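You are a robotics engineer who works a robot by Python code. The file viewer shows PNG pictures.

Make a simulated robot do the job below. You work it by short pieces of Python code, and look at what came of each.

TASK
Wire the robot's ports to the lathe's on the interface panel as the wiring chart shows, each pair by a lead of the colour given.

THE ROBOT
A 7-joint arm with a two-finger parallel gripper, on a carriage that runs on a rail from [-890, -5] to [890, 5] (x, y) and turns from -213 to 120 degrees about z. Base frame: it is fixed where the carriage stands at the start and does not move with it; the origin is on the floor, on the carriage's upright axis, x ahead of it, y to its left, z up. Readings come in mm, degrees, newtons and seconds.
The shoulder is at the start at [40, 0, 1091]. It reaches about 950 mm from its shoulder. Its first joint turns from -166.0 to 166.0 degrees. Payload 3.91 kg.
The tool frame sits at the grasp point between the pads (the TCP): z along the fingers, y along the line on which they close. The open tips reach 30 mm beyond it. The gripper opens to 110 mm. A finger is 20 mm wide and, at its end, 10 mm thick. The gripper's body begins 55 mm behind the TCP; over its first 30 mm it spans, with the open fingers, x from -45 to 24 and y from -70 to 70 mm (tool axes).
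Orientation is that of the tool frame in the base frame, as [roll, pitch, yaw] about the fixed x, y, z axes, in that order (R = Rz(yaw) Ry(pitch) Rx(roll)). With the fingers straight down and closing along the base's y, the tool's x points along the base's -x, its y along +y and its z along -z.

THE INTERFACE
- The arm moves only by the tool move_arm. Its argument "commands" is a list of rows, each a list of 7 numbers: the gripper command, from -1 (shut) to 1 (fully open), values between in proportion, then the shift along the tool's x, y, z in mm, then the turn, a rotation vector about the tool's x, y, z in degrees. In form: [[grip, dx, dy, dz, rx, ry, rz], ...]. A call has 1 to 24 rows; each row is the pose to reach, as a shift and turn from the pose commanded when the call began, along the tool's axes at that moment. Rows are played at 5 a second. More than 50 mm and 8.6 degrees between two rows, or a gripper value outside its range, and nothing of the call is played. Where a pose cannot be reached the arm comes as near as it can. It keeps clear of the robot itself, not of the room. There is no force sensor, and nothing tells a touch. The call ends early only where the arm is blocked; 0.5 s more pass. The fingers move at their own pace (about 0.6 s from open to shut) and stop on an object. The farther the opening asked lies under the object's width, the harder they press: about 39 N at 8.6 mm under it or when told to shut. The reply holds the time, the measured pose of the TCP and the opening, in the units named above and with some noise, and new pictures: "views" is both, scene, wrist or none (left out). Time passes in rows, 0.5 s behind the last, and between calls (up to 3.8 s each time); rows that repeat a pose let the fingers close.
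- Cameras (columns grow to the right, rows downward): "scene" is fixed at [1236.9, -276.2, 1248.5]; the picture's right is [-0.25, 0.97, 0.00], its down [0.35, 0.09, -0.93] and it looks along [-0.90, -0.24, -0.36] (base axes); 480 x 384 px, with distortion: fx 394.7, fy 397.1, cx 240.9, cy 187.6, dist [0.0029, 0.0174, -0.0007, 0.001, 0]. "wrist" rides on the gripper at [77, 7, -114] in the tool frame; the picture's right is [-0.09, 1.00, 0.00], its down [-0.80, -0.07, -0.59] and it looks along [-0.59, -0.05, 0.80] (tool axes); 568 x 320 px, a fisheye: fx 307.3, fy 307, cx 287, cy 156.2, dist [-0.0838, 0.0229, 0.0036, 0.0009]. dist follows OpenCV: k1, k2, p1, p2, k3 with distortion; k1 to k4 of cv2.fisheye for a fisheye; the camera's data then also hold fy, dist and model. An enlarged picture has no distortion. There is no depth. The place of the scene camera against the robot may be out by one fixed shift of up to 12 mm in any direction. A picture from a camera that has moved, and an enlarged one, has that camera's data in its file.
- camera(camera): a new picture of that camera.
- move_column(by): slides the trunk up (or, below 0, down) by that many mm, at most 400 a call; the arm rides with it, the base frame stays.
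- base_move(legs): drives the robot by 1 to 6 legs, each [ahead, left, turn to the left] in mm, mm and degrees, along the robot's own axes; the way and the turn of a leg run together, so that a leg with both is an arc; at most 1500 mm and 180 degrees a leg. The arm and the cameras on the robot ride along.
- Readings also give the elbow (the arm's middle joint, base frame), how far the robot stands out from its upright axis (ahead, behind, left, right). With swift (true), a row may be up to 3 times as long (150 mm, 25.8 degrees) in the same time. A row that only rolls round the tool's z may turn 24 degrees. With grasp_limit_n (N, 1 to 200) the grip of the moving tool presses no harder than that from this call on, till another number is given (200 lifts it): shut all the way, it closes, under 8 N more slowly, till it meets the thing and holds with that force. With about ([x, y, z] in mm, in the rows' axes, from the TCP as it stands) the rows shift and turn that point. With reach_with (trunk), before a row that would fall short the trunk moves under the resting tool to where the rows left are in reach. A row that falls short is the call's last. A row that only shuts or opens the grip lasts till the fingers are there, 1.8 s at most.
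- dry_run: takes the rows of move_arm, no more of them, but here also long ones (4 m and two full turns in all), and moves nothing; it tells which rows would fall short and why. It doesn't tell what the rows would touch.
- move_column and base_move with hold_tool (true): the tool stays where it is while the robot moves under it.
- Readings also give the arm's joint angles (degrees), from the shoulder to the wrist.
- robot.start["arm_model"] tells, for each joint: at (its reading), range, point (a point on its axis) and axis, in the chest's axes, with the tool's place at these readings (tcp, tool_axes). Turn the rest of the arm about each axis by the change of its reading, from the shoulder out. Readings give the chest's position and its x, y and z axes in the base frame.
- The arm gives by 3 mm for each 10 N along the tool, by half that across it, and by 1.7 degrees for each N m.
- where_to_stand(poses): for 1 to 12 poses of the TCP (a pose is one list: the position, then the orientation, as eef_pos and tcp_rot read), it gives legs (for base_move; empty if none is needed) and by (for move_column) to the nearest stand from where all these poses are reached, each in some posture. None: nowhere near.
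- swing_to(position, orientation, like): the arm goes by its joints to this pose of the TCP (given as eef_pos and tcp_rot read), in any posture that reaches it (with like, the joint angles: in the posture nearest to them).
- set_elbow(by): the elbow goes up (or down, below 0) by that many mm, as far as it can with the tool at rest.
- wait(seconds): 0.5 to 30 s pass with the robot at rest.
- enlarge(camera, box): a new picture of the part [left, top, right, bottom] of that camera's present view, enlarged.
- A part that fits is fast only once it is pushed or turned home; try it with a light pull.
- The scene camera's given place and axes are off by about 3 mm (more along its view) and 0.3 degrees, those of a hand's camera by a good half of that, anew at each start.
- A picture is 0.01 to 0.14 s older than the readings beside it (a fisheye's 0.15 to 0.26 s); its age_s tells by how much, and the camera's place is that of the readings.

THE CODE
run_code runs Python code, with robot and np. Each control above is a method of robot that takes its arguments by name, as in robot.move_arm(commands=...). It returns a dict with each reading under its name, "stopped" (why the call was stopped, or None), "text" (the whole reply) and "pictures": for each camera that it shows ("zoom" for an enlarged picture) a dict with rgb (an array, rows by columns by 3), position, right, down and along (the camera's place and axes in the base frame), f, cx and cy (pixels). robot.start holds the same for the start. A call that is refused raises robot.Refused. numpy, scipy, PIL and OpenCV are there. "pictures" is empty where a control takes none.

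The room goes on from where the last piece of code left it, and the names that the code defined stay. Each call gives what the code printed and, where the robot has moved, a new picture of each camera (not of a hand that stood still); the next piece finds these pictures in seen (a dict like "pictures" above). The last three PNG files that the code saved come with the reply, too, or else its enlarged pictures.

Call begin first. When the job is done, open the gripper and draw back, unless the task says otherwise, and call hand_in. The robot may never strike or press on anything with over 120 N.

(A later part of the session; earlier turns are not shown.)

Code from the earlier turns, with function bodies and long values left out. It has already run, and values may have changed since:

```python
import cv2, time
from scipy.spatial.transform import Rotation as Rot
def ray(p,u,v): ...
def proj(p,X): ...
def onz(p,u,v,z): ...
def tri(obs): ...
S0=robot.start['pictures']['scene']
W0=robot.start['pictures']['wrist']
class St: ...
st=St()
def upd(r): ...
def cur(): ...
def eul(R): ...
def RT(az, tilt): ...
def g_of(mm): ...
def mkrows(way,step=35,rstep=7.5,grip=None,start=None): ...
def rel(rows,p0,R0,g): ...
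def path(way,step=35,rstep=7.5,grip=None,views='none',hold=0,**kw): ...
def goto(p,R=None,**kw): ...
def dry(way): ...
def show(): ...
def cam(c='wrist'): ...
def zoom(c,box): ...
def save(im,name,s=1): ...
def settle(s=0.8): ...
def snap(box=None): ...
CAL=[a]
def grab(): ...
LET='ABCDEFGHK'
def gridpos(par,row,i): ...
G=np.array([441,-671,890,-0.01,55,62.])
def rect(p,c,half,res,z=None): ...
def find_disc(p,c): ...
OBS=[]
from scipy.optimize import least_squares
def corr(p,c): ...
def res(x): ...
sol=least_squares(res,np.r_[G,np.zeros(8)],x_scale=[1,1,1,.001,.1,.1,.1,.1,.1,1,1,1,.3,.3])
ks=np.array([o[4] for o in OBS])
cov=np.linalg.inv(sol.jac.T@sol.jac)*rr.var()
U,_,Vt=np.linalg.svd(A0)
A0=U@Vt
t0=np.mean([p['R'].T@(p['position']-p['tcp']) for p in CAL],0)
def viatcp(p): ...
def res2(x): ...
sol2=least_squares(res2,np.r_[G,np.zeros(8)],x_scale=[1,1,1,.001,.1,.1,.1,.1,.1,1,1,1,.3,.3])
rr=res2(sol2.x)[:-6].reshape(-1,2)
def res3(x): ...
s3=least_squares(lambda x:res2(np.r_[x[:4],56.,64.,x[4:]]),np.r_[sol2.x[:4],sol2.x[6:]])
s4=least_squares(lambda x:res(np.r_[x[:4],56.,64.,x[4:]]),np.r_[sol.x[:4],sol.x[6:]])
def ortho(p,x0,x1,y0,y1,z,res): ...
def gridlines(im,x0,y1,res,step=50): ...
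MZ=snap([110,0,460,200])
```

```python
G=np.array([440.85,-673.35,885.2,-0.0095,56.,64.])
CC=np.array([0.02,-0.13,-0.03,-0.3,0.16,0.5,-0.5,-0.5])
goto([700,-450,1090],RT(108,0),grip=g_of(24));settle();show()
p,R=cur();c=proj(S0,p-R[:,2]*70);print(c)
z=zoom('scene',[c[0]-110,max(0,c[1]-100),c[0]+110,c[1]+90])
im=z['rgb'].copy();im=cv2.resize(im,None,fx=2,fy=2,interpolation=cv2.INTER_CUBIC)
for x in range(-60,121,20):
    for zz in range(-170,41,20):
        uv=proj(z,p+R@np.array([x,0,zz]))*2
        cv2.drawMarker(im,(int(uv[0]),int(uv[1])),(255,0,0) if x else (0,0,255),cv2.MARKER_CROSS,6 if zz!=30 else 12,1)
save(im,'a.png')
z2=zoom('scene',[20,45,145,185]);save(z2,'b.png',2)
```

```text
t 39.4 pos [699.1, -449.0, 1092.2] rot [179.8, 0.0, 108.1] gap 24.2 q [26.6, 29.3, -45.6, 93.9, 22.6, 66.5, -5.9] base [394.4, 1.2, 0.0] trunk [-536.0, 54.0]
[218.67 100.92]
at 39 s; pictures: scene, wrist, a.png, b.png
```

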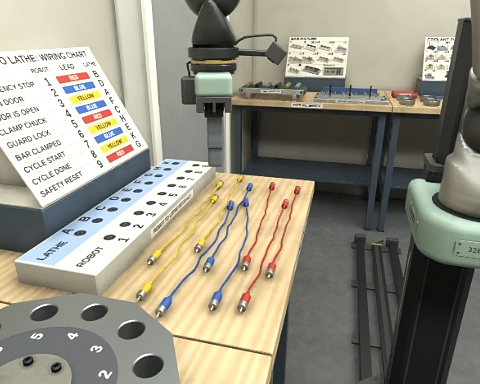

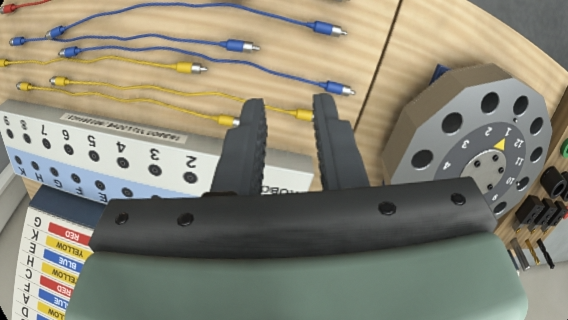

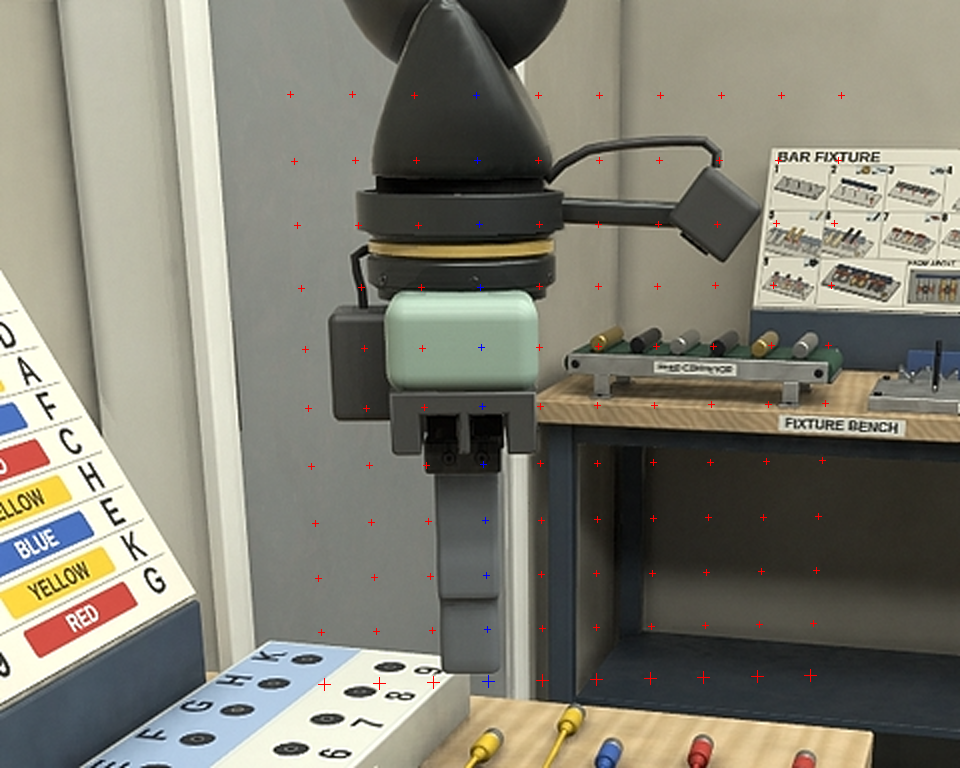

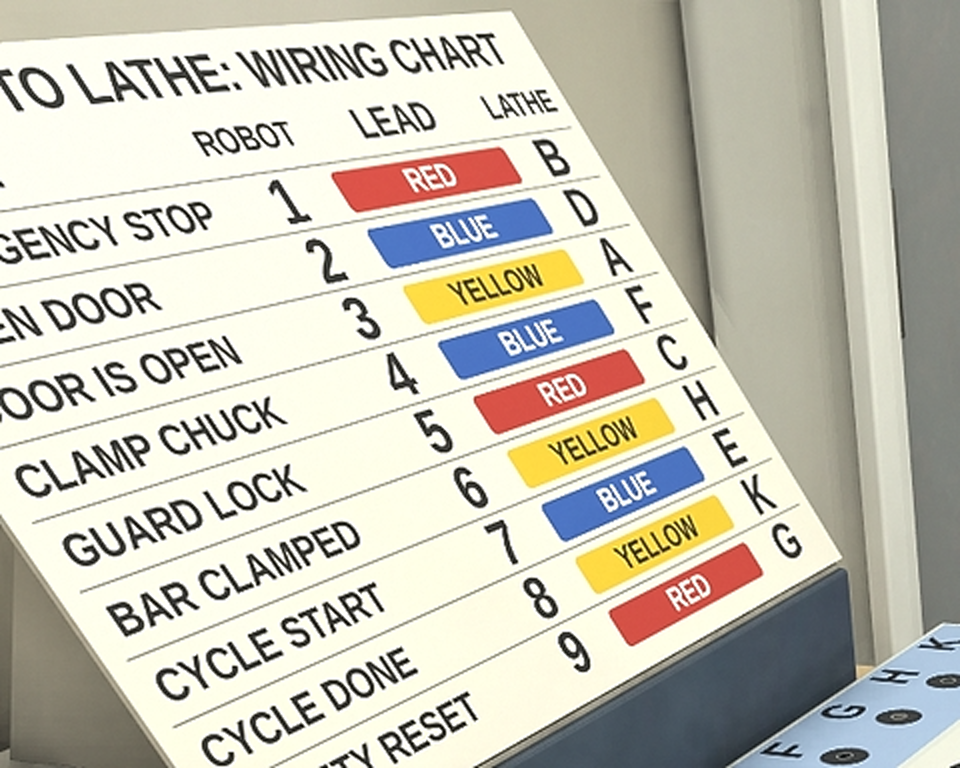

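```python
def avgp(p):
    q=dict(p);v=viatcp(p);q['position']=(np.array(p['position'])+v['position'])/2
    for k in('right','down','along'): q[k]=(np.array(p[k])+v[k])/2
    return q
def res5(x):
    out=[];cache={};g=np.r_[x[:4],56.,64.]
    for p,row,i,uv,k in OBS:
        if k not in cache: cache[k]=corr(avgp(p),np.r_[x[4:10],-.5,-.5])
        out.append((proj(cache[k],gridpos(g,row,i))-uv)*307/p['f']*(1 if 'dist' in p else 2))
    return np.concatenate(out+[x[4:7]/.3*.3,x[7:10]/2*.3])
s5=least_squares(res5,np.r_[G[:4],np.zeros(6)],x_scale=[1,1,1,.001,.1,.1,.1,1,1,1]);print(s5.x.round(4).tolist(),res5(s5.x)[:-6].std())
G=np.r_[s5.x[:4],56.,64.];CC=np.r_[s5.x[4:10],-.5,-.5]
def shot(box=None):
    p=snap(box);q=corr(avgp(p),CC);q['raw']=p;return q
# camera pose in tool frame
_q=corr(dict(position=t0,right=A0[:,0],down=A0[:,1],along=A0[:,2],cx=0,cy=0),CC);TC=_q['position'];AC=np.stack([_q['right'],_q['down'],_q['along']],1);print(TC,AC)
def zshot(X,half=48):
    p,R=cur();c=dict(W0);c['position']=p+R@TC;c['right'],c['down'],c['along']=(R@AC).T
    u,v=proj(c,X);u=np.clip(u,half,568-half);v=np.clip(v,half,320-half)
    return shot([u-half,v-half,u+half,v+half])
print(dry([(np.array([640,-540,1000]),RT(0,45))]))
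goto([600,-560,1000],RT(0,45),grip=g_of(60));settle();show()
P1=zshot([650,-588,857]);save(P1,'a.png')
goto([650,-580,930],RT(0,45));settle();show()
P2=zshot([650,-588,857],60);save(P2,'b.png')
```

```text
[440.8602, -673.3329, 885.1476, -0.0098, 0.0045, -0.1002, -0.0168, -0.3823, 0.192, 0.4954] 0.5380949093594257
[  77.23    6.31 -114.1 ] [[-0.09 -0.8  -0.59]
 [ 1.   -0.07 -0.05]
 [ 0.   -0.59  0.8 ]]
every row is in reach
t 43.8 pos [599.9, -559.8, 1000.3] rot [179.9, -44.8, 0.1] gap 60.1 q [60.6, 46.6, -40.5, 92.9, 76.7, 79.3, 48.8] base [394.4, 1.2, 0.0] trunk [-536.0, 54.0]
t 45.9 pos [651.4, -580.1, 931.0] rot [-179.8, -45.3, 0.0] gap 60.1 q [59.9, 55.2, -36.1, 87.6, 82.8, 74.8, 48.6] base [394.4, 1.2, 0.0] trunk [-536.0, 54.0]
at 46 s; pictures: scene, wrist, a.png, b.png
```

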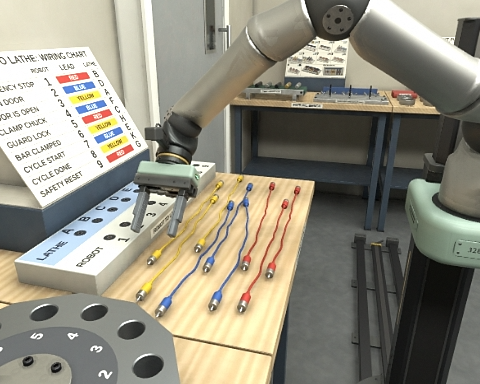

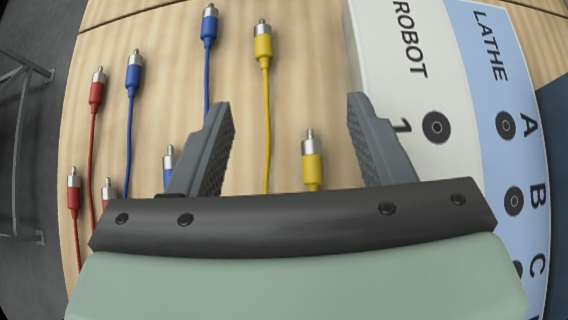

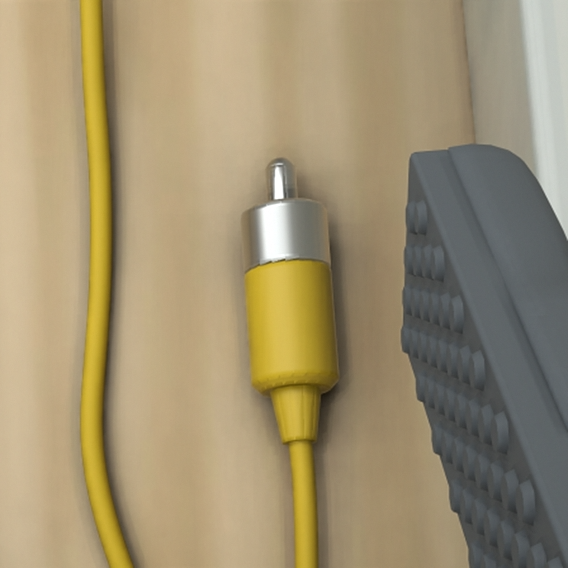

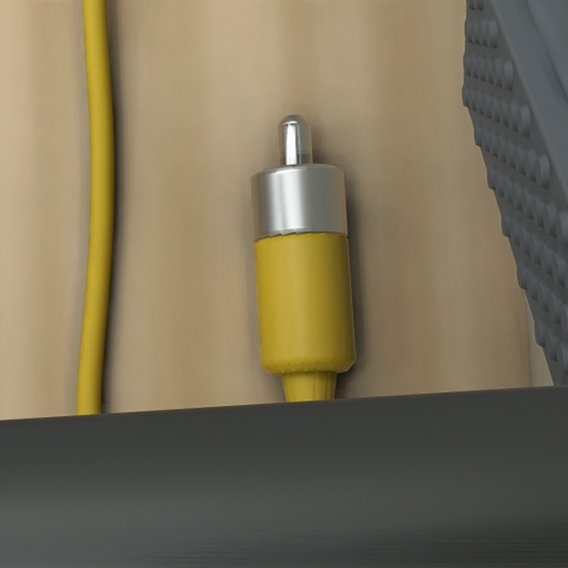

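```python
print(tri([(P1,280.5,158),(P2,294,115)]))
print(tri([(P1,280.5,158),(P2,294,115),(corr(avgp(MZ),CC),*proj(MZ,[674.5,-588,857]))]))
goto([660,-520,960],RT(0,45));settle()
P3=zshot([650,-588,857],55);save(P3,'b.png')
for zz in (857,):
    ims=[ortho(p,615,685,-605,-570,zz,.08) for p in (P1,P2,P3)]
    save(np.vstack([gridlines(i,615,-570,.08,5) for i in ims]),'a.png')
```

```text
(array([ 678.37, -592.5 ,  844.8 ]), array([0.57, 0.57]))
(array([ 679.83, -592.21,  840.57]), array([0.38, 1.14, 1.13]))
at 48 s; pictures: scene, wrist, b.png, a.png
```

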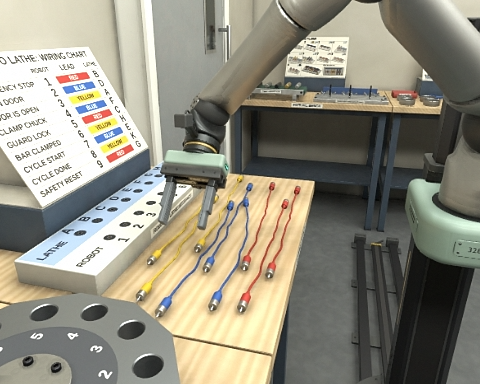

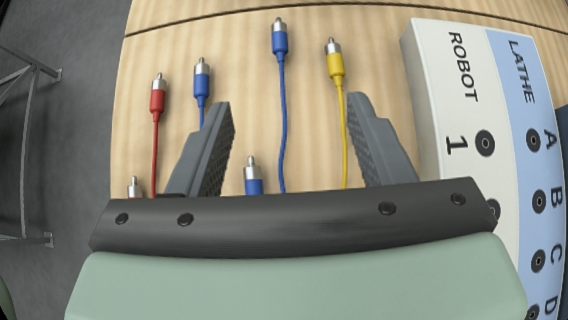

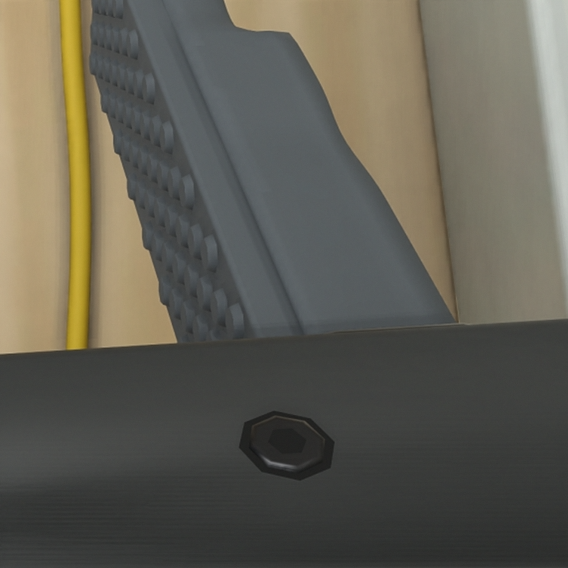

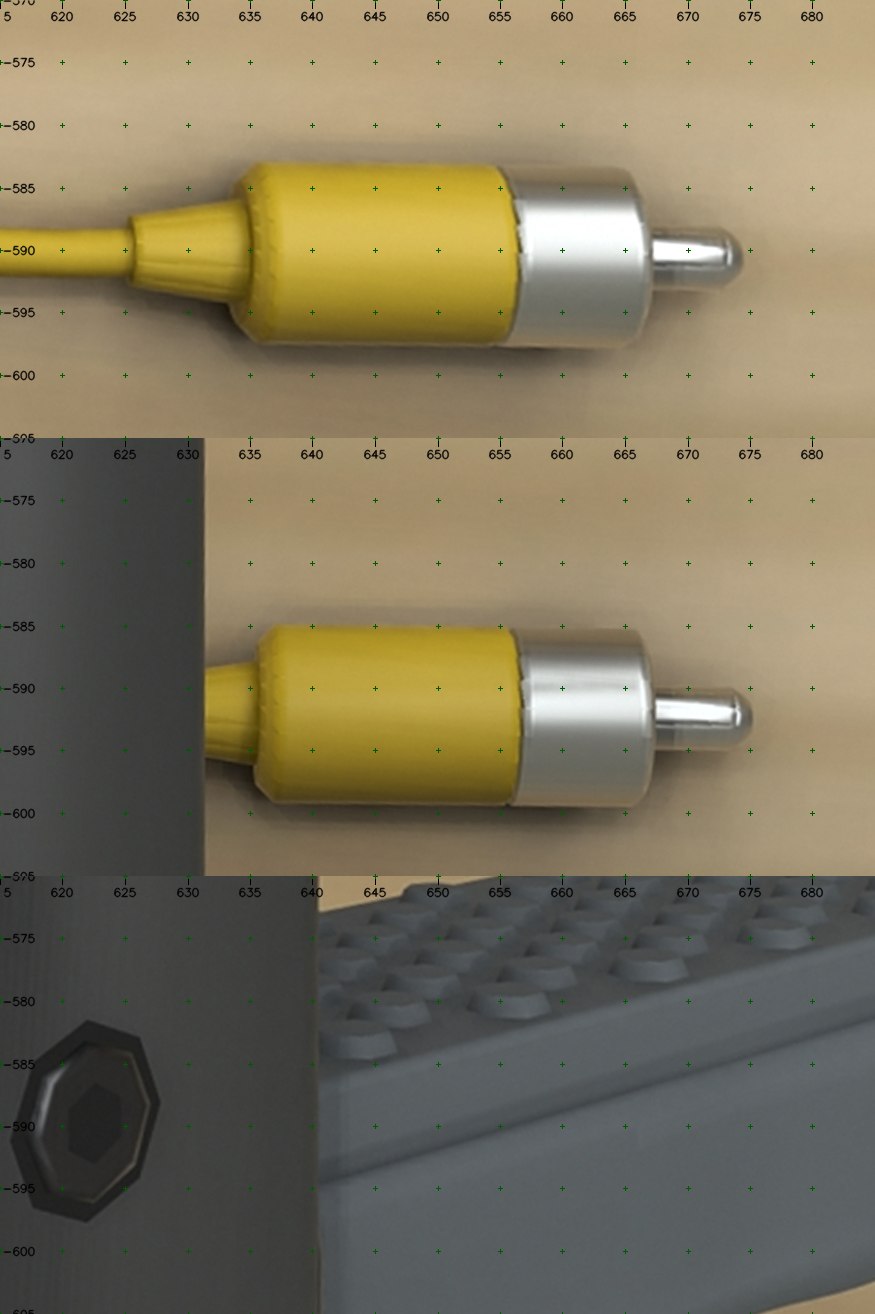

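```python
Pa=zshot([770,-560,845],60)
Pa2=zshot([660,-481,845],60)
goto([720,-640,960],RT(0,45));settle()
Pb=zshot([770,-560,845],60)
goto([720,-450,960],RT(0,45));settle()
Pc=zshot([770,-560,845],60)
MZc=corr(avgp(MZ),CC)
ims=[ortho(p,730,800,-575,-545,845,.1) for p in (Pa,Pb,Pc,MZc)]
save(np.vstack([gridlines(i,730,-545,.1,5) for i in ims]),'a.png')
```

```text
at 52 s; pictures: scene, wrist, a.png
```

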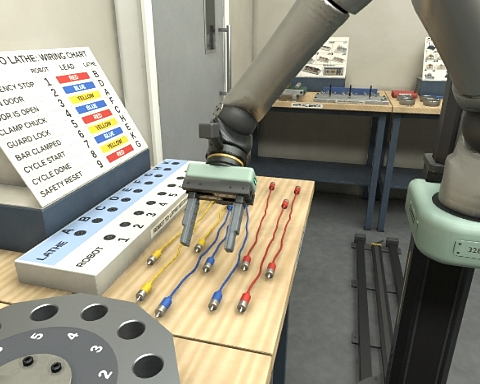

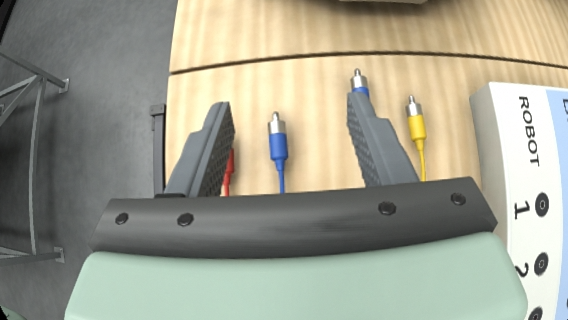

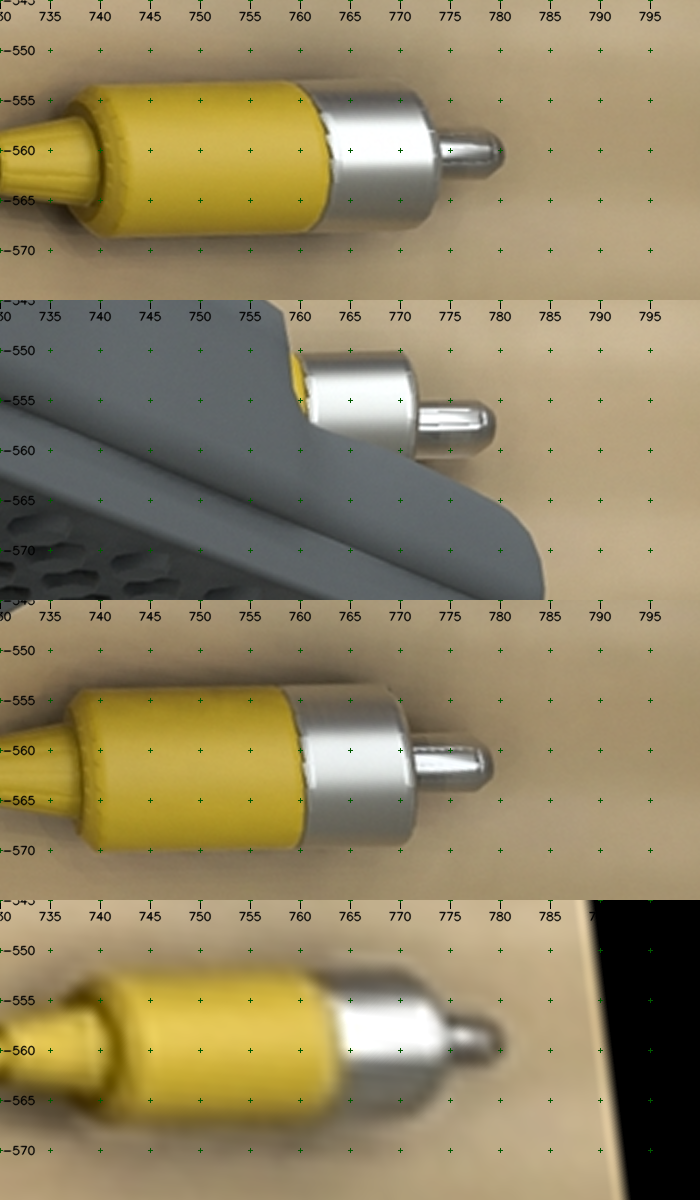

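```python
goto([600,-450,1050],RT(0,45));settle()
SZ=[zoom('scene',b) for b in ([65,200,145,250],[100,175,180,225],[140,152,220,200])]
SOBS=[]
off=np.array([0,0,0.])
for k,p in enumerate(SZ):
    print(k,p['f'])
    for row in (0,1):
        for i in range(9):
            c=gridpos(G,row,i);uv=proj(p,c)
            if not(0<uv[0]<480 and 0<uv[1]<384): continue
            f=None
            for dx in (0,-10,10,-20,20):
              for dy in (0,-8,8):
                f=f or find_disc(p,c+[dx,dy,0])
            if f is not None:
                SOBS.append((p,row,i,proj(p,f[0]),k));print(row,i,f[0]-c,round(f[1],1))
def ress(x):
    return np.concatenate([proj(corr(p,np.r_[x,-.5,-.5]),gridpos(G,row,i))-uv for p,row,i,uv,k in SOBS]+[x[:3]/.3*.5,x[3:]/8*.5])
ss=least_squares(ress,np.zeros(6),loss='soft_l1');print(ss.x,ress(ss.x)[:-6].std());SC=np.r_[ss.x,-.5,-.5]
S0c=corr(S0,SC)
def sshot(X,half=40):
    u,v=proj(S0c,X);u=np.clip(u,half,480-half);v=np.clip(v,half*.8,384-half*.8)
    return corr(zoom('scene',[u-half,v-half*.8,u+half,v+half*.8]),SC)
SA=sshot([720,-575,848])
im=cv2.resize(SA['rgb'],None,fx=2,fy=2,interpolation=cv2.INTER_CUBIC)
for X in ([677.3,-592.2],[779,-559.5]):
    for zz in (840,845,850,855):
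        uv=(proj(SA,[*X,zz])+.5)*2-.5;cv2.drawMarker(im,(int(uv[0]),int(uv[1])),(255,0,0),cv2.MARKER_CROSS,7,1)
save(im,'a.png')
```

```text
0 2369.8
1 2365.0
2 2367.4
numpy/_core/_methods.py:222: RuntimeWarning: Degrees of freedom <= 0 for slice
  ret = _var(a, axis=axis, dtype=dtype, out=out, ddof=ddof,
numpy/_core/_methods.py:180: RuntimeWarning: invalid value encountered in divide
  arrmean = um.true_divide(arrmean, div, out=arrmean,
numpy/_core/_methods.py:214: RuntimeWarning: invalid value encountered in scalar divide
  ret = ret.dtype.type(ret / rcount)
[0. 0. 0. 0. 0. 0.] nan
at 55 s; pictures: scene, wrist, a.png
```

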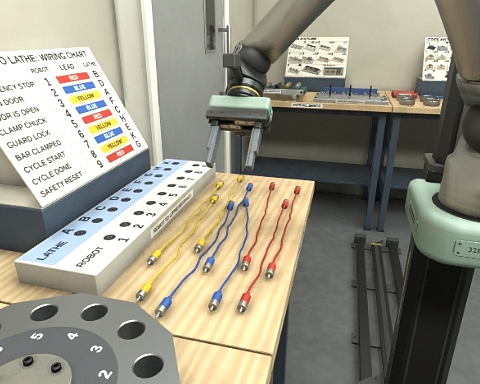

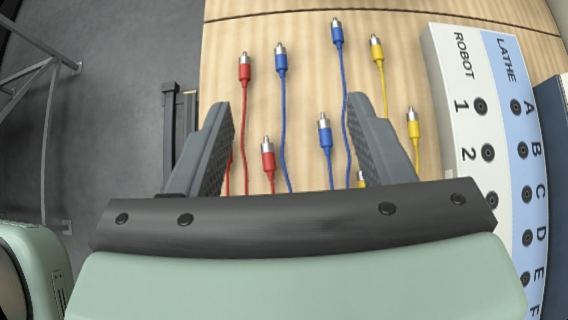

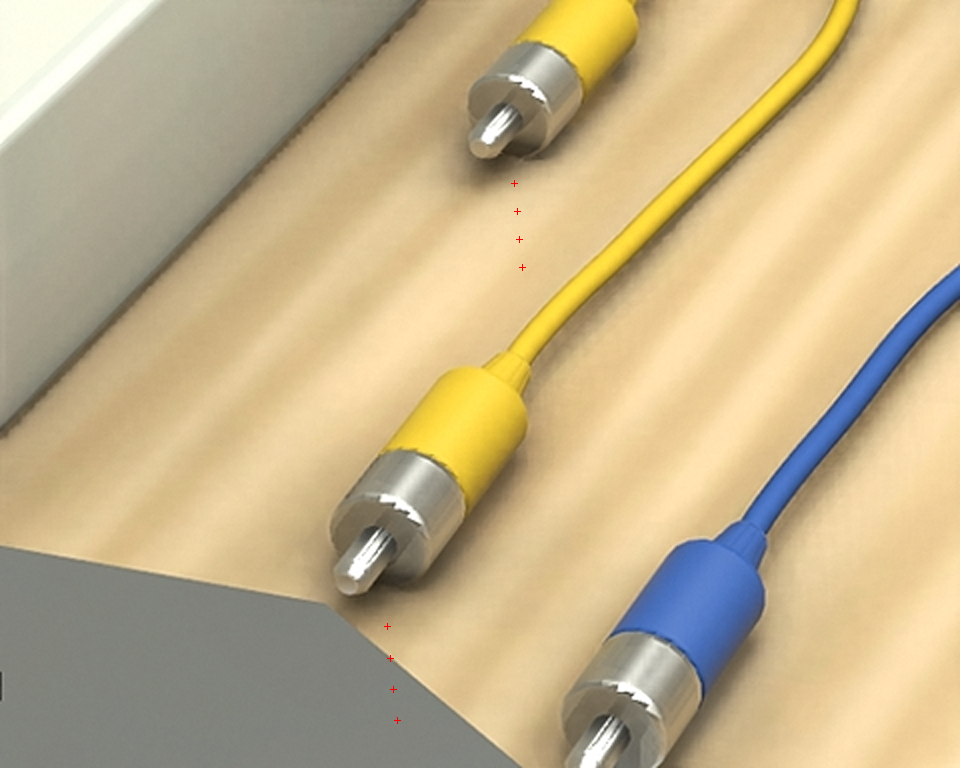

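```python
SC=np.array([0,0,0,7,12,0,-.5,-.5])
for it in range(2):
  SOBS=[]
  for k,p0 in enumerate(SZ):
    p=corr(p0,SC)
    for row in (0,1):
        for i in range(9):
            c=gridpos(G,row,i);uv=proj(p,c)
            if not(0<uv[0]<480 and 0<uv[1]<384): continue
            f=None
            for dx in (0,-10,10,-20,20):
              for dy in (0,-8,8):
                f=f or find_disc(p,c+[dx,dy,0])
            if f is not None:
                SOBS.append((p0,row,i,proj(p,f[0]),k))
                if it: print(row,i,f[0]-c,round(f[1],1))
  ss=least_squares(ress,SC[:6],loss='soft_l1');print(len(SOBS),ss.x,ress(ss.x)[:-6].std());SC=np.r_[ss.x,-.5,-.5]
S0c=corr(S0,SC)
SA=sshot([720,-575,848])
im=cv2.resize(SA['rgb'],None,fx=2,fy=2,interpolation=cv2.INTER_CUBIC)
for X in ([675.3,-592.],[777,-559.5]):
    for zz in (840,845,850,855):
        uv=(proj(SA,[*X,zz])+.5)*2-.5;cv2.drawMarker(im,(int(uv[0]),int(uv[1])),(255,0,0),cv2.MARKER_CROSS,7,1)
save(im,'a.png')
```

```text
28 [-0.51  0.06 -0.16  5.26  3.85 -3.39] 0.08723042930992526
0 0 [0.03 0.02 0.  ] 22.1
0 1 [-0.02 -0.02  0.  ] 22.0
0 2 [-0.02 -0.04  0.  ] 21.8
1 0 [-0.01  0.05  0.  ] 22.1
1 1 [-0.05  0.01  0.  ] 22.0
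1 2 [-0.05 -0.04  0.  ] 22.1
1 3 [ 0.04 -0.08  0.  ] 22.1
0 1 [0.03 0.05 0.  ] 22.0
0 2 [0.03 0.04 0.  ] 22.1
0 3 [0.16 0.02 0.  ] 22.1
0 4 [-0.05 -0.02  0.  ] 22.1
0 5 [ 0.08 -0.03  0.  ] 22.0
1 2 [-0.01  0.05  0.  ] 22.1
1 3 [0.1  0.01 0.  ] 22.1
1 4 [-0.1  0.   0. ] 22.1
1 5 [ 0.09 -0.04  0.  ] 22.1
1 6 [-0.04 -0.04  0.  ] 22.0
1 7 [-0.07 -0.07  0.  ] 21.6
0 3 [ 0.02 -0.02  0.  ] 22.1
0 4 [-0.14 -0.02  0.  ] 22.1
0 5 [0.01 0.02 0.  ] 22.0
0 6 [0.02 0.04 0.  ] 22.0
0 7 [-0.    0.07  0.  ] 22.1
0 8 [0.04 0.09 0.  ] 22.0
1 5 [ 0.02 -0.03  0.  ] 22.1
1 6 [-0.05  0.01  0.  ] 22.1
1 7 [-0.09 -0.    0.  ] 22.2
1 8 [0.04 0.06 0.  ] 22.1
28 [-0.51  0.06 -0.16  5.27  3.85 -3.39] 0.08784330421727803
at 55 s; pictures: a.png
```

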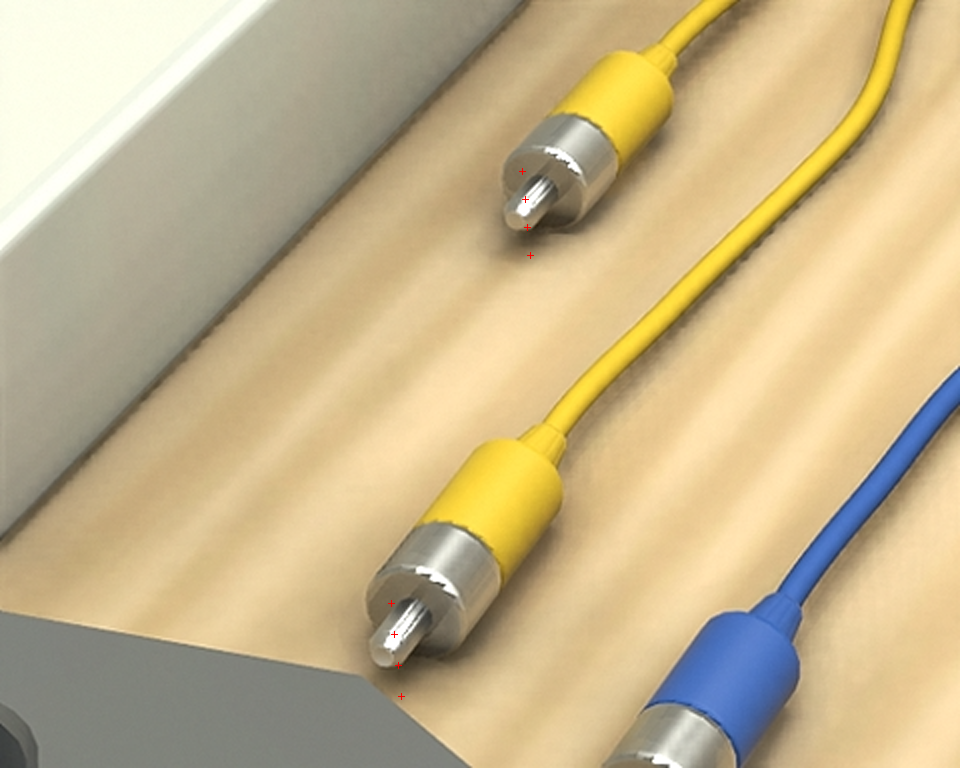

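```python
ZT=840.;ZA=847.5
def planeview(p,O,ex,ey,w,h,res):
    xs=np.arange(-w,w,res);ys=np.arange(h,-h,-res);X,Y=np.meshgrid(xs,ys)
    P=np.array(O)+X.ravel()[:,None]*np.array(ex)+Y.ravel()[:,None]*np.array(ey)
    uv=proj(p,P).reshape(*X.shape,2).astype(np.float32)
    return cv2.remap(np.ascontiguousarray(p['rgb']).astype(np.uint8),uv[...,0],uv[...,1],cv2.INTER_CUBIC)
goto([620,-450,1050],RT(15,-20),grip=g_of(22));settle();show()
p,R=cur();SF=sshot(p-R[:,2]*30,50)
im=planeview(SF,p+R[:,0]*10-R[:,2]*30,-R[:,1],-R[:,2],75,70,.18);save(gridlines(im,-75,40+60,.18,10),'a.png')
save(gridlines(ortho(P1,590,720,-640,-560,840,.15),590,-560,.15,10),'b.png')
```

```text
t 57.6 pos [618.4, -449.8, 1050.8] rot [-179.9, 19.9, 15.5] gap 22.4 q [12.6, 41.9, -67.6, 102.5, 20.8, 60.7, 80.2] base [394.4, 1.2, 0.0] trunk [-536.0, 54.0]
at 58 s; pictures: scene, wrist, a.png, b.png
```

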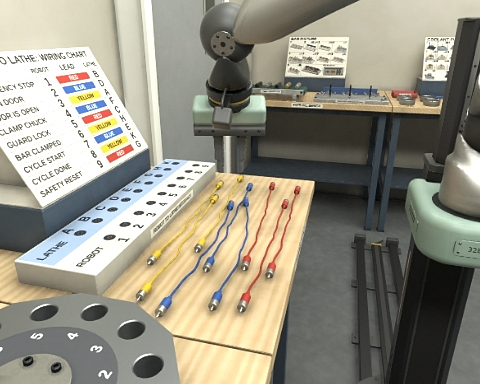

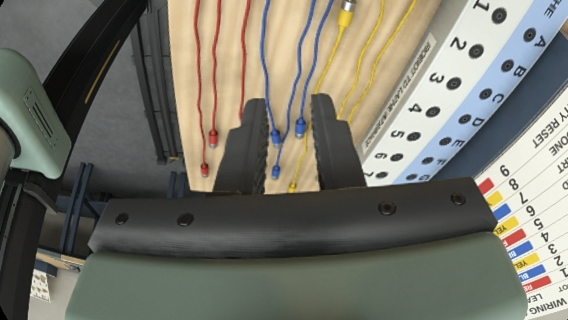

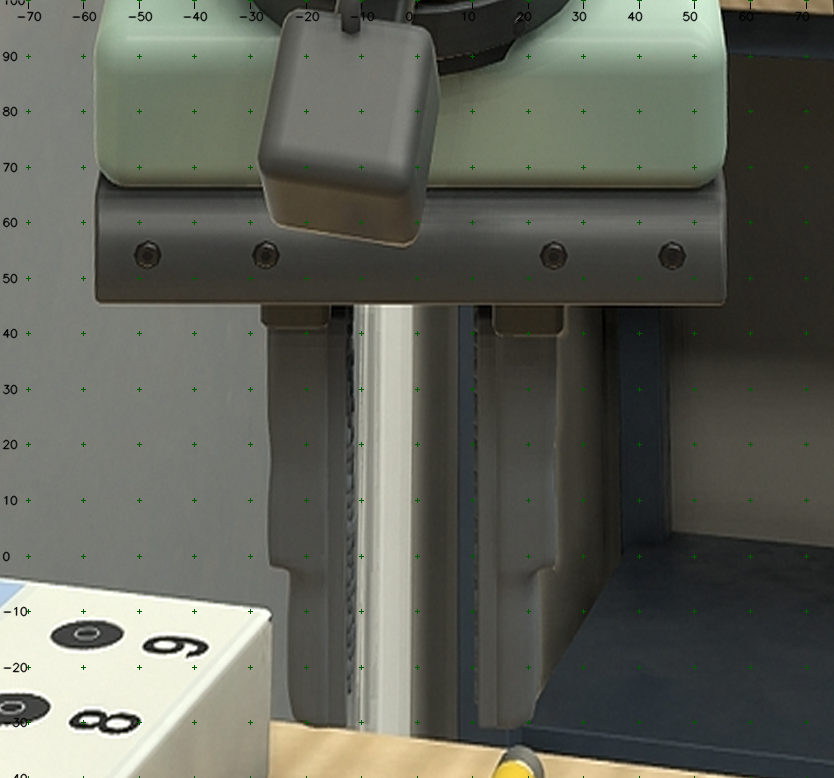

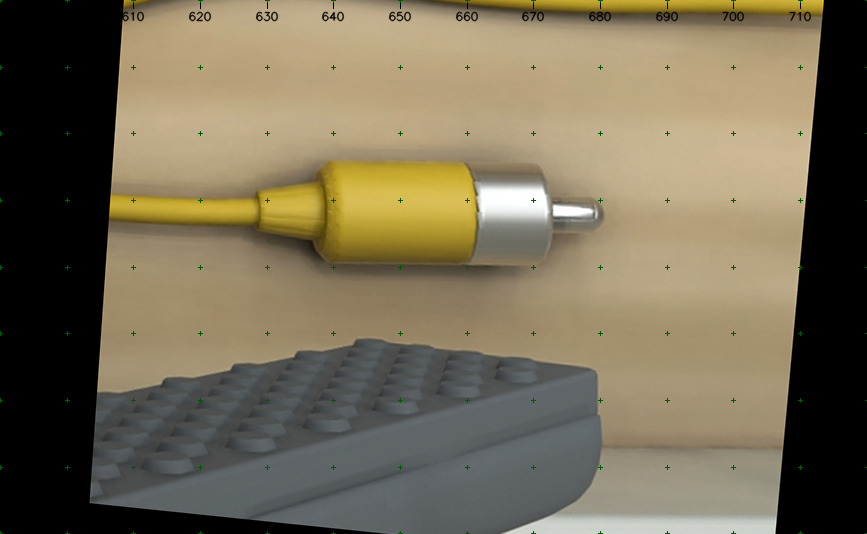

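```python
def cmask(im,col):
    h=cv2.cvtColor(np.ascontiguousarray(im).astype(np.uint8),cv2.COLOR_RGB2HSV).astype(int);H,S,Vv=h[...,0],h[...,1],h[...,2]
    if col=='y': m=(H>=18)&(H<=34)&(S>150)&(Vv>50)
    if col=='b': m=(H>=100)&(H<=125)&(S>110)&(Vv>45)
    if col=='r': m=((H<=8)|(H>=170))&(S>120)&(Vv>40)
    return m.astype(np.uint8)
CT=np.array([-5.4,0,25.4])   # contact centre in tool frame
def find_plug(p,c,az,col,z=ZA,out=None):
    # c: rough centre of coloured body, az: rough pin direction. returns centre of coloured body, az
    res_=.15;im,xs=rect(p,np.array([c[0],c[1],z]),40,res_);m=cmask(im,col)
    m=cv2.morphologyEx(m,cv2.MORPH_CLOSE,np.ones((5,5),np.uint8))
    k=cv2.getStructuringElement(cv2.MORPH_ELLIPSE,(int(11/res_)|1,)*2)
    o=cv2.morphologyEx(m,cv2.MORPH_OPEN,k);n,lab,stt,cen=cv2.connectedComponentsWithStats(o)
    if n<2:
        if out: save(im,out)
        return None
    j=1+np.argmin(np.linalg.norm(cen[1:]-len(xs)/2,axis=1))
    vv,uu=np.nonzero(lab==j);P=np.stack([c[0]+xs[uu],c[1]-xs[vv]],1);m0=P.mean(0)
    w,e=np.linalg.eigh(np.cov((P-m0).T));d=e[:,1]
    if d@[np.cos(np.radians(az)),np.sin(np.radians(az))]<0:d=-d
    for it in range(2):
        nn=np.array([-d[1],d[0]]);pv=planeview(p,[*m0,z],[*d,0],[*nn,0],20,10,.1);mm=cmask(pv,col)
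        ss_=[];cs=[];ws=[]
        for s in range(200-70,200+71,5):
            idx=np.nonzero(mm[:,s])[0]
            if len(idx)>100 and 135<idx[-1]-idx[0]<170: ss_.append((s-200)*.1);cs.append(10-(idx[0]+idx[-1])/2*.1);ws.append((idx[-1]-idx[0]+1)*.1)
        if len(ss_)<12: print('few edge samples',len(ss_));ws=[0];break
        b,a=np.polyfit(ss_,cs,1);m0=m0+nn*a;d=d+nn*b;d/=np.linalg.norm(d)
    nn=np.array([-d[1],d[0]]);pv=planeview(p,[*m0,z],[*d,0],[*nn,0],20,10,.1);mm=cmask(pv,col)
    wid=mm.sum(0)*.1;fr=200
    while fr<399 and wid[fr]>7: fr+=1
    front=m0+d*(fr-200)*.1     # colour/metal border as seen
    v=np.r_[front,z]-p['position'];front=front-d*(v[:2]@d)/abs(v[2])*6.0
    face=np.r_[front+d*11,z];a=np.degrees(np.arctan2(d[1],d[0]))
    if out:
        im=im.copy()
        for s in (0,-11,-20,-32.5,9):
            q=face[:2]+d*s;cv2.drawMarker(im,(int((q[0]-c[0]-xs[0])/res_),int((c[1]-q[1]-xs[0])/res_)),(0,255,0),cv2.MARKER_CROSS,9,1)
        save(im,out)
    return face,a,np.mean(ws)
for p in (P1,P2): print(find_plug(p,[648,-591],0,'y'))
def grasp_pose(face,az,tilt=45,back=21,dz=0):
    R=RT(az,tilt);d=np.array([np.cos(np.radians(az)),np.sin(np.radians(az)),0])
    C=np.array(face)-d*back+[0,0,dz];return C-R@CT,R
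f,a,w=find_plug(P2,[648,-591],0,'y')
p,R=grasp_pose(f,a);print(p)
goto(p+[0,0,110],R,grip=g_of(26));goto(p+[0,0,30],R);settle();show()
Q=zshot(f-[15,0,0],70);print(find_plug(Q,f[:2]-[21,0],a,'y',out='a.png'))
save(sshot(p,50),'b.png',1.5)
```

```text
(array([ 668.3 , -591.23,  847.5 ]), np.float64(-0.5343263308478082), np.float64(14.5))
(array([ 668.17, -592.41,  847.5 ]), np.float64(-0.45006661205627), np.float64(14.5))
[ 633.03 -592.13  869.28]
t 61.6 pos [630.8, -593.9, 899.0] rot [179.6, -45.1, -0.4] gap 26.3 q [66.7, 57.3, -28.8, 85.1, 79.8, 70.4, 47.0] base [394.4, 1.2, 0.0] trunk [-536.0, 54.0]
(array([ 667.81, -592.71,  847.5 ]), np.float64(-0.5195598660144904), np.float64(14.472413793103446))
at 62 s; pictures: scene, wrist, a.png, b.png
```

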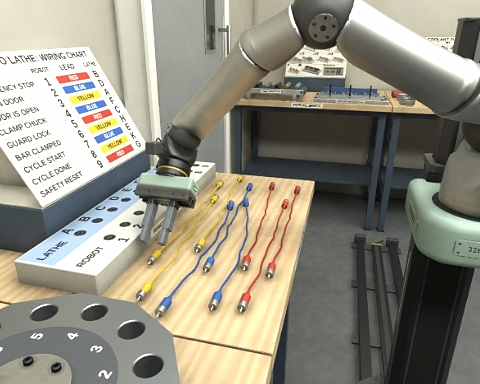

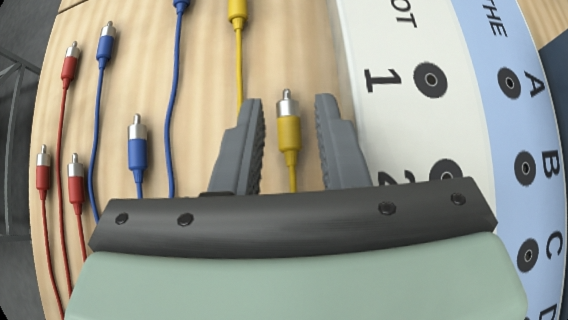

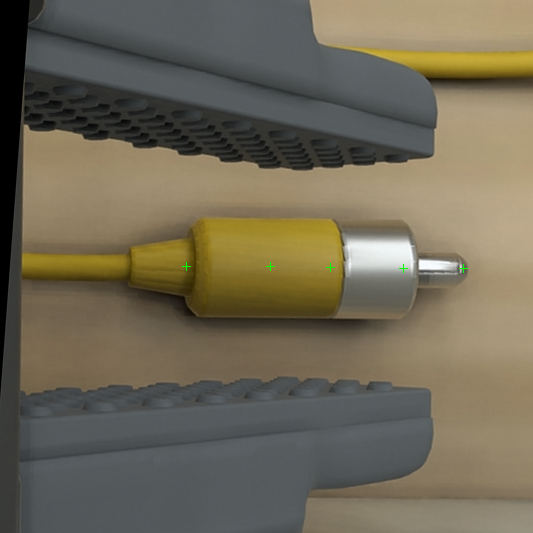

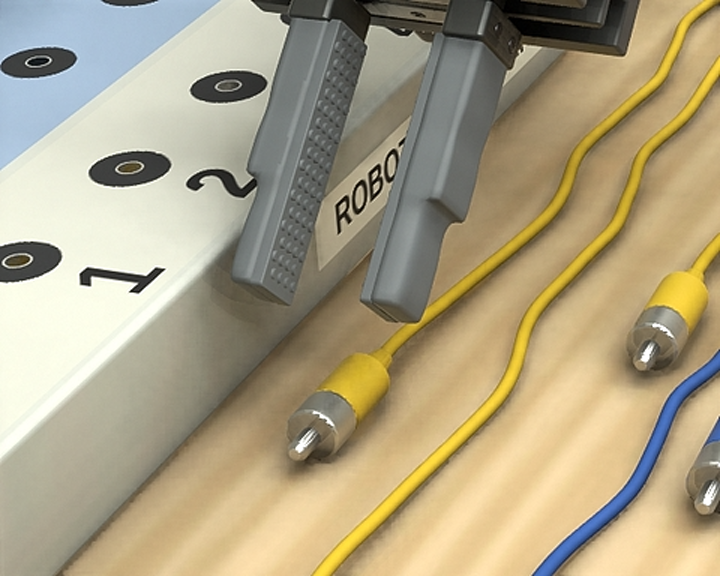

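```python
def tool_of(q):
    A=np.stack([q['right'],q['down'],q['along']],1);R=A@AC.T;return q['position']-R@TC,R
def nudge(frm,to,step=8,hold=1,views='none',**kw):
    rows=mkrows([to],step=step,rstep=4,start=frm);rows+=[rows[-1]]*hold
    return upd(robot.move_arm(commands=rel(rows,*frm,st.grip),views=views,**kw))
def setgrip(mm,n=2,**kw):
    st.grip=g_of(mm);return upd(robot.move_arm(commands=[[st.grip,0,0,0,0,0,0]]*n,**kw))
f,a,w=find_plug(Q,f[:2]-[21,0],a,'y');p,R=grasp_pose(f,a)
nudge(tool_of(Q),(p+[0,0,6],R));settle(.5);show()
Q=zshot(f-[15,0,0],70);f,a,w=find_plug(Q,f[:2]-[21,0],a,'y',out='a.png');p,R=grasp_pose(f,a);print(f,a,w,tool_of(Q)[0],p)
nudge(tool_of(Q),(p,R),step=4);settle(.5);show()
Q=zshot(f-[15,0,0],70);print(find_plug(Q,f[:2]-[21,0],a,'y',out='a.png'),tool_of(Q)[0])
save(sshot(f-[15,0,-10],32),'b.png',1.5)
```

```text
t 63.1 pos [634.3, -591.7, 874.6] rot [-179.8, -44.9, -0.4] gap 26.3 q [67.2, 59.7, -27.8, 84.2, 80.6, 69.6, 45.7] base [394.4, 1.2, 0.0] trunk [-536.0, 54.0]
Traceback (most recent call last):
  File "code20", line 11, in <module>
    Q=zshot(f-[15,0,0],70);f,a,w=find_plug(Q,f[:2]-[21,0],a,'y',out='a.png');p,R=grasp_pose(f,a);print(f,a,w,tool_of(Q)[0],p)
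                           ^^^^^
TypeError: cannot unpack non-iterable NoneType object
at 63 s; pictures: scene, wrist, a.png
```

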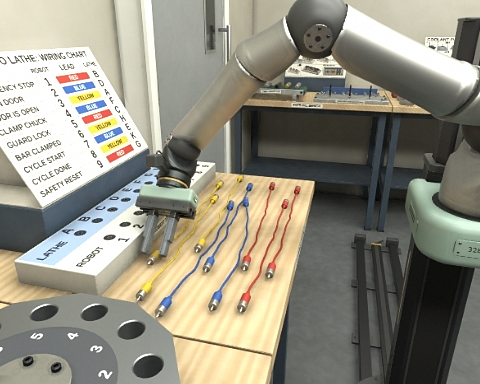

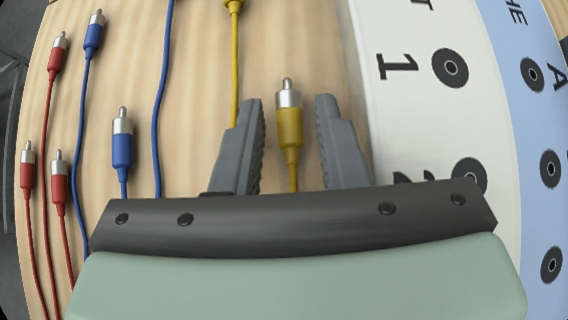

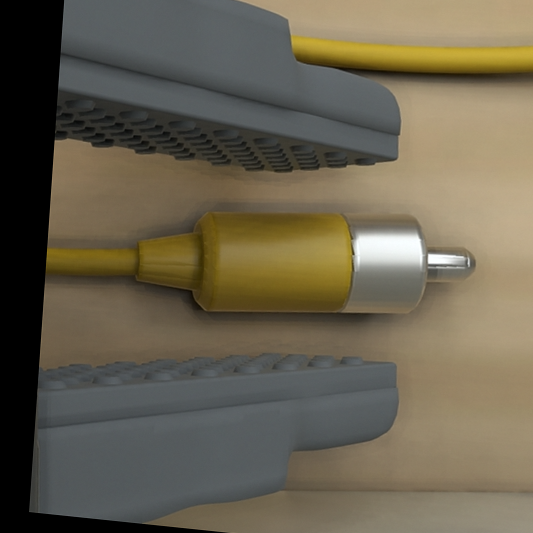

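```python
def cmask(im,col):
    h=cv2.cvtColor(np.ascontiguousarray(im).astype(np.uint8),cv2.COLOR_RGB2HSV).astype(int);H,S,Vv=h[...,0],h[...,1],h[...,2]
    if col=='y': m=(H>=19)&(H<=34)&(S>120)&(Vv>45)
    if col=='b': m=(H>=100)&(H<=125)&(S>85)&(Vv>40)
    if col=='r': m=((H<=8)|(H>=170))&(S>95)&(Vv>35)
    return m.astype(np.uint8)
f,a,w=find_plug(Q,f[:2]-[21,0],a,'y',out='a.png');p,R=grasp_pose(f,a);print(f,a,w,tool_of(Q)[0],p)
nudge(tool_of(Q),(p,R),step=4);settle(.5);show()
Q=zshot(f-[15,0,0],70);print(find_plug(Q,f[:2]-[21,0],a,'y',out='a.png'),tool_of(Q)[0])
save(sshot(f-[15,0,-10],32),'b.png',1.5)
```

```text
[ 668.67 -592.24  847.5 ] -0.26787512122043294 14.934482758620689 [ 633.7  -591.93  875.15] [ 633.53 -592.07  869.28]
t 64.2 pos [633.5, -592.9, 870.5] rot [-179.8, -44.9, -0.4] gap 26.3 q [67.3, 60.4, -27.5, 83.8, 80.8, 69.4, 45.5] base [394.4, 1.2, 0.0] trunk [-536.0, 54.0]
(array([ 668.56, -592.67,  847.5 ]), np.float64(-0.4363862405101072), np.float64(14.993103448275862)) [ 633.81 -593.28  869.88]
at 64 s; pictures: scene, wrist, a.png, b.png
```

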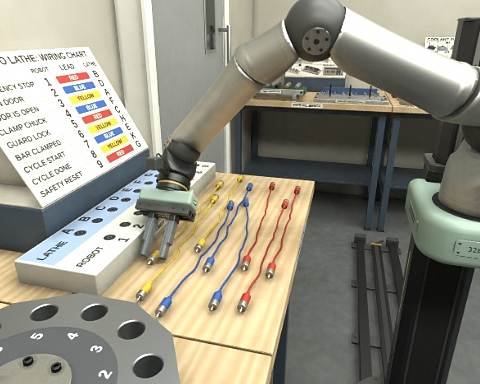

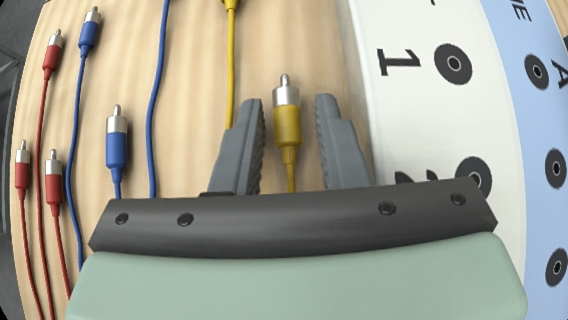

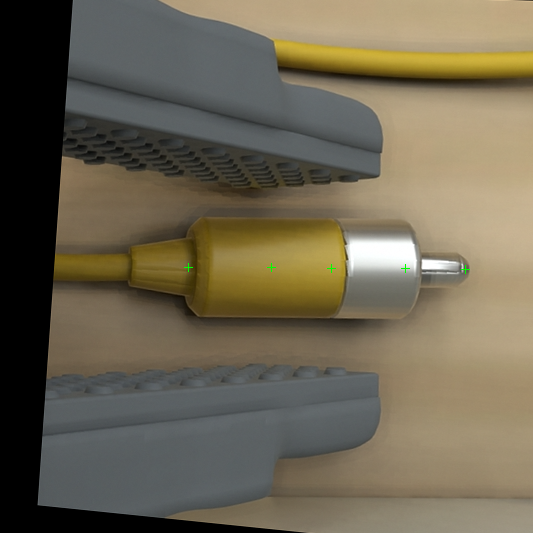

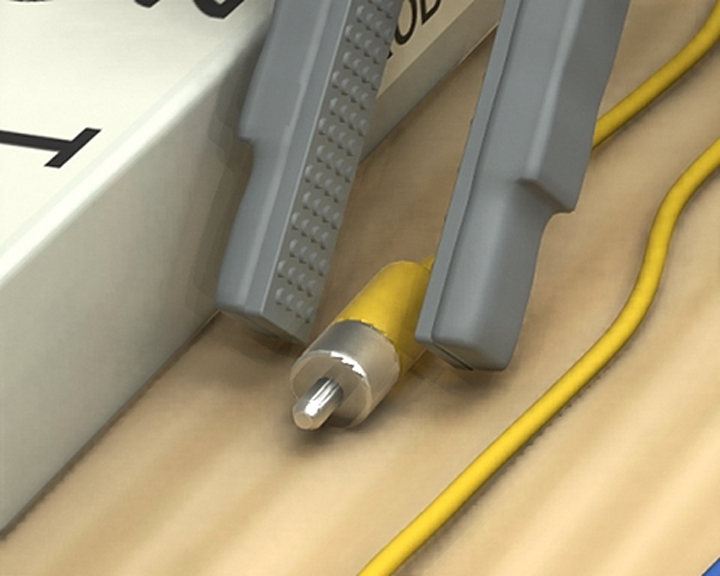

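```python
pt,Rt=tool_of(Q);nudge((pt,Rt),(pt+[0,1.0,-0.6],Rt))
setgrip(0,n=4);show()
Q=zshot(f-[15,0,0],70);print(find_plug(Q,f[:2]-[21,0],a,'y'),tool_of(Q)[0])
p,R=cur();goto(p+[0,0,20],R,step=10);goto(p+[-20,0,100],R);settle(.5);show()
HB=[227,50,347,170]
H=shot(HB);save(H,'a.png')
p,R=cur();save(sshot(p+[-60,0,-50],80),'b.png',1.5)
```

```text
t 65.9 pos [634.0, -591.8, 869.2] rot [-179.8, -44.9, -0.4] gap 13.4 q [67.3, 60.4, -27.5, 84.0, 80.9, 69.3, 45.2] base [394.4, 1.2, 0.0] trunk [-536.0, 54.0]
few edge samples 5
(array([ 653.53, -574.54,  847.5 ]), np.float64(84.31338673808992), np.float64(0.0)) [ 633.76 -591.47  868.67]
t 68.5 pos [613.5, -591.3, 970.2] rot [-179.8, -44.9, -0.4] gap 13.4 q [66.4, 50.5, -31.8, 85.7, 75.0, 74.9, 51.8] base [394.4, 1.2, 0.0] trunk [-536.0, 54.0]
at 69 s; pictures: scene, wrist, a.png, b.png
```

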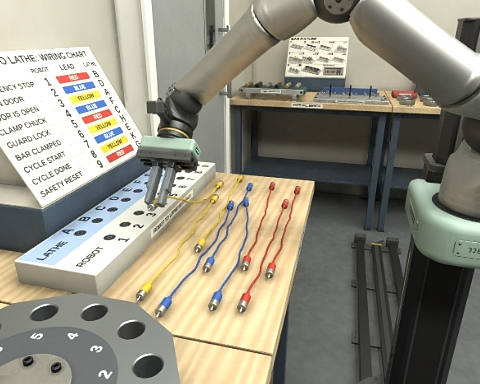

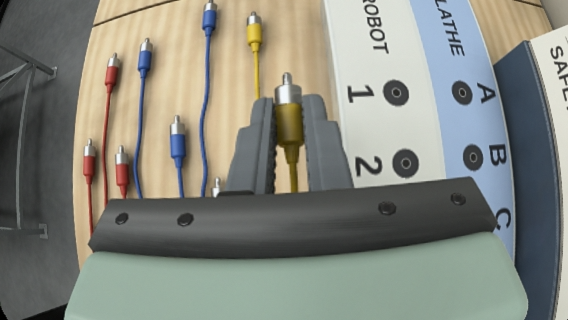

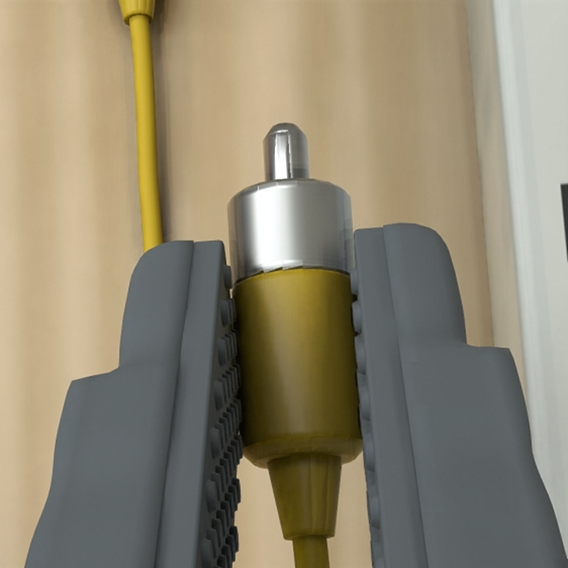

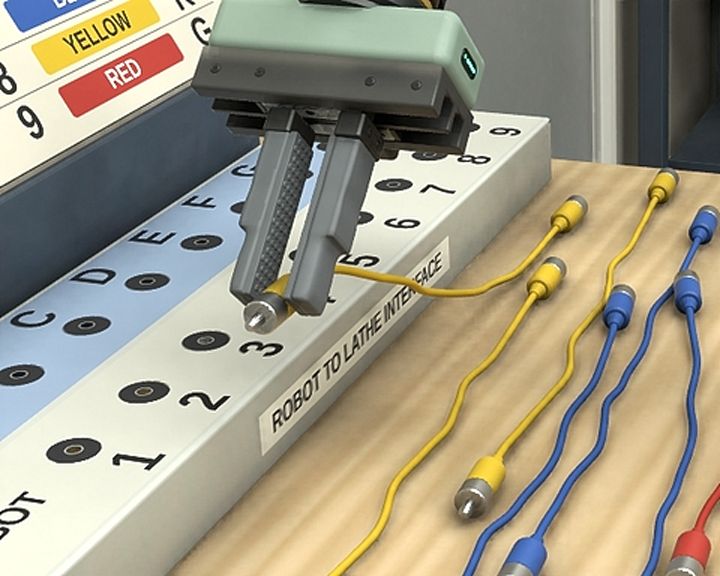

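```python
upd(robot.move_column(by=-150,hold_tool=True));show()
PORT={}
for i in range(9): PORT[str(i+1)]=gridpos(G,0,i);PORT[LET[i]]=gridpos(G,1,i)
DP=np.array([1,0,1])/np.sqrt(2)
FT=CT+DP*21   # plug face in tool frame (nominal)
def ins_pose(port,az,h,ft=None,tilt=-45):
    R=RT(az,tilt);return PORT[port]+[0,0,h]-R@(FT if ft is None else ft),R
pk,Rk=ins_pose('K',90,40);print(pk)
path([([480,-570,1020],RT(30,15)),([300,-570,1020],RT(70,-30)),([200,-600,1020],RT(90,-45))]);show()
save(sshot([260,-620,930],70),'a.png',1.5)
path([(pk+[0,0,50],Rk),(pk,Rk)]);settle();show()
save(sshot([260,-650,930],60),'b.png',1.5)
H=shot([217,10,357,150]);save(H,'c.png')
```

```text
t 71.4 pos [613.7, -590.9, 969.9] rot [-179.9, -44.9, -0.3] gap 13.4 q [64.0, 39.9, -36.8, 79.3, 68.2, 83.7, 66.1] base [394.4, 1.2, 0.0] trunk [-386.0, 204.0]
[ 216.24 -713.36  960.29]
t 75.5 pos [200.6, -599.1, 1020.7] rot [179.9, 45.4, 89.7] gap 13.4 q [99.5, 22.2, -23.3, 94.4, 55.3, 34.7, -66.4] base [394.4, 1.2, 0.0] trunk [-386.0, 204.0]
t 78.7 pos [215.8, -713.3, 958.7] rot [-179.9, 44.9, 89.7] gap 13.4 q [98.2, 40.3, -21.3, 75.0, 55.1, 33.4, -57.9] base [394.4, 1.2, 0.0] trunk [-386.0, 204.0]
at 79 s; pictures: scene, wrist, a.png, b.png, c.png
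```

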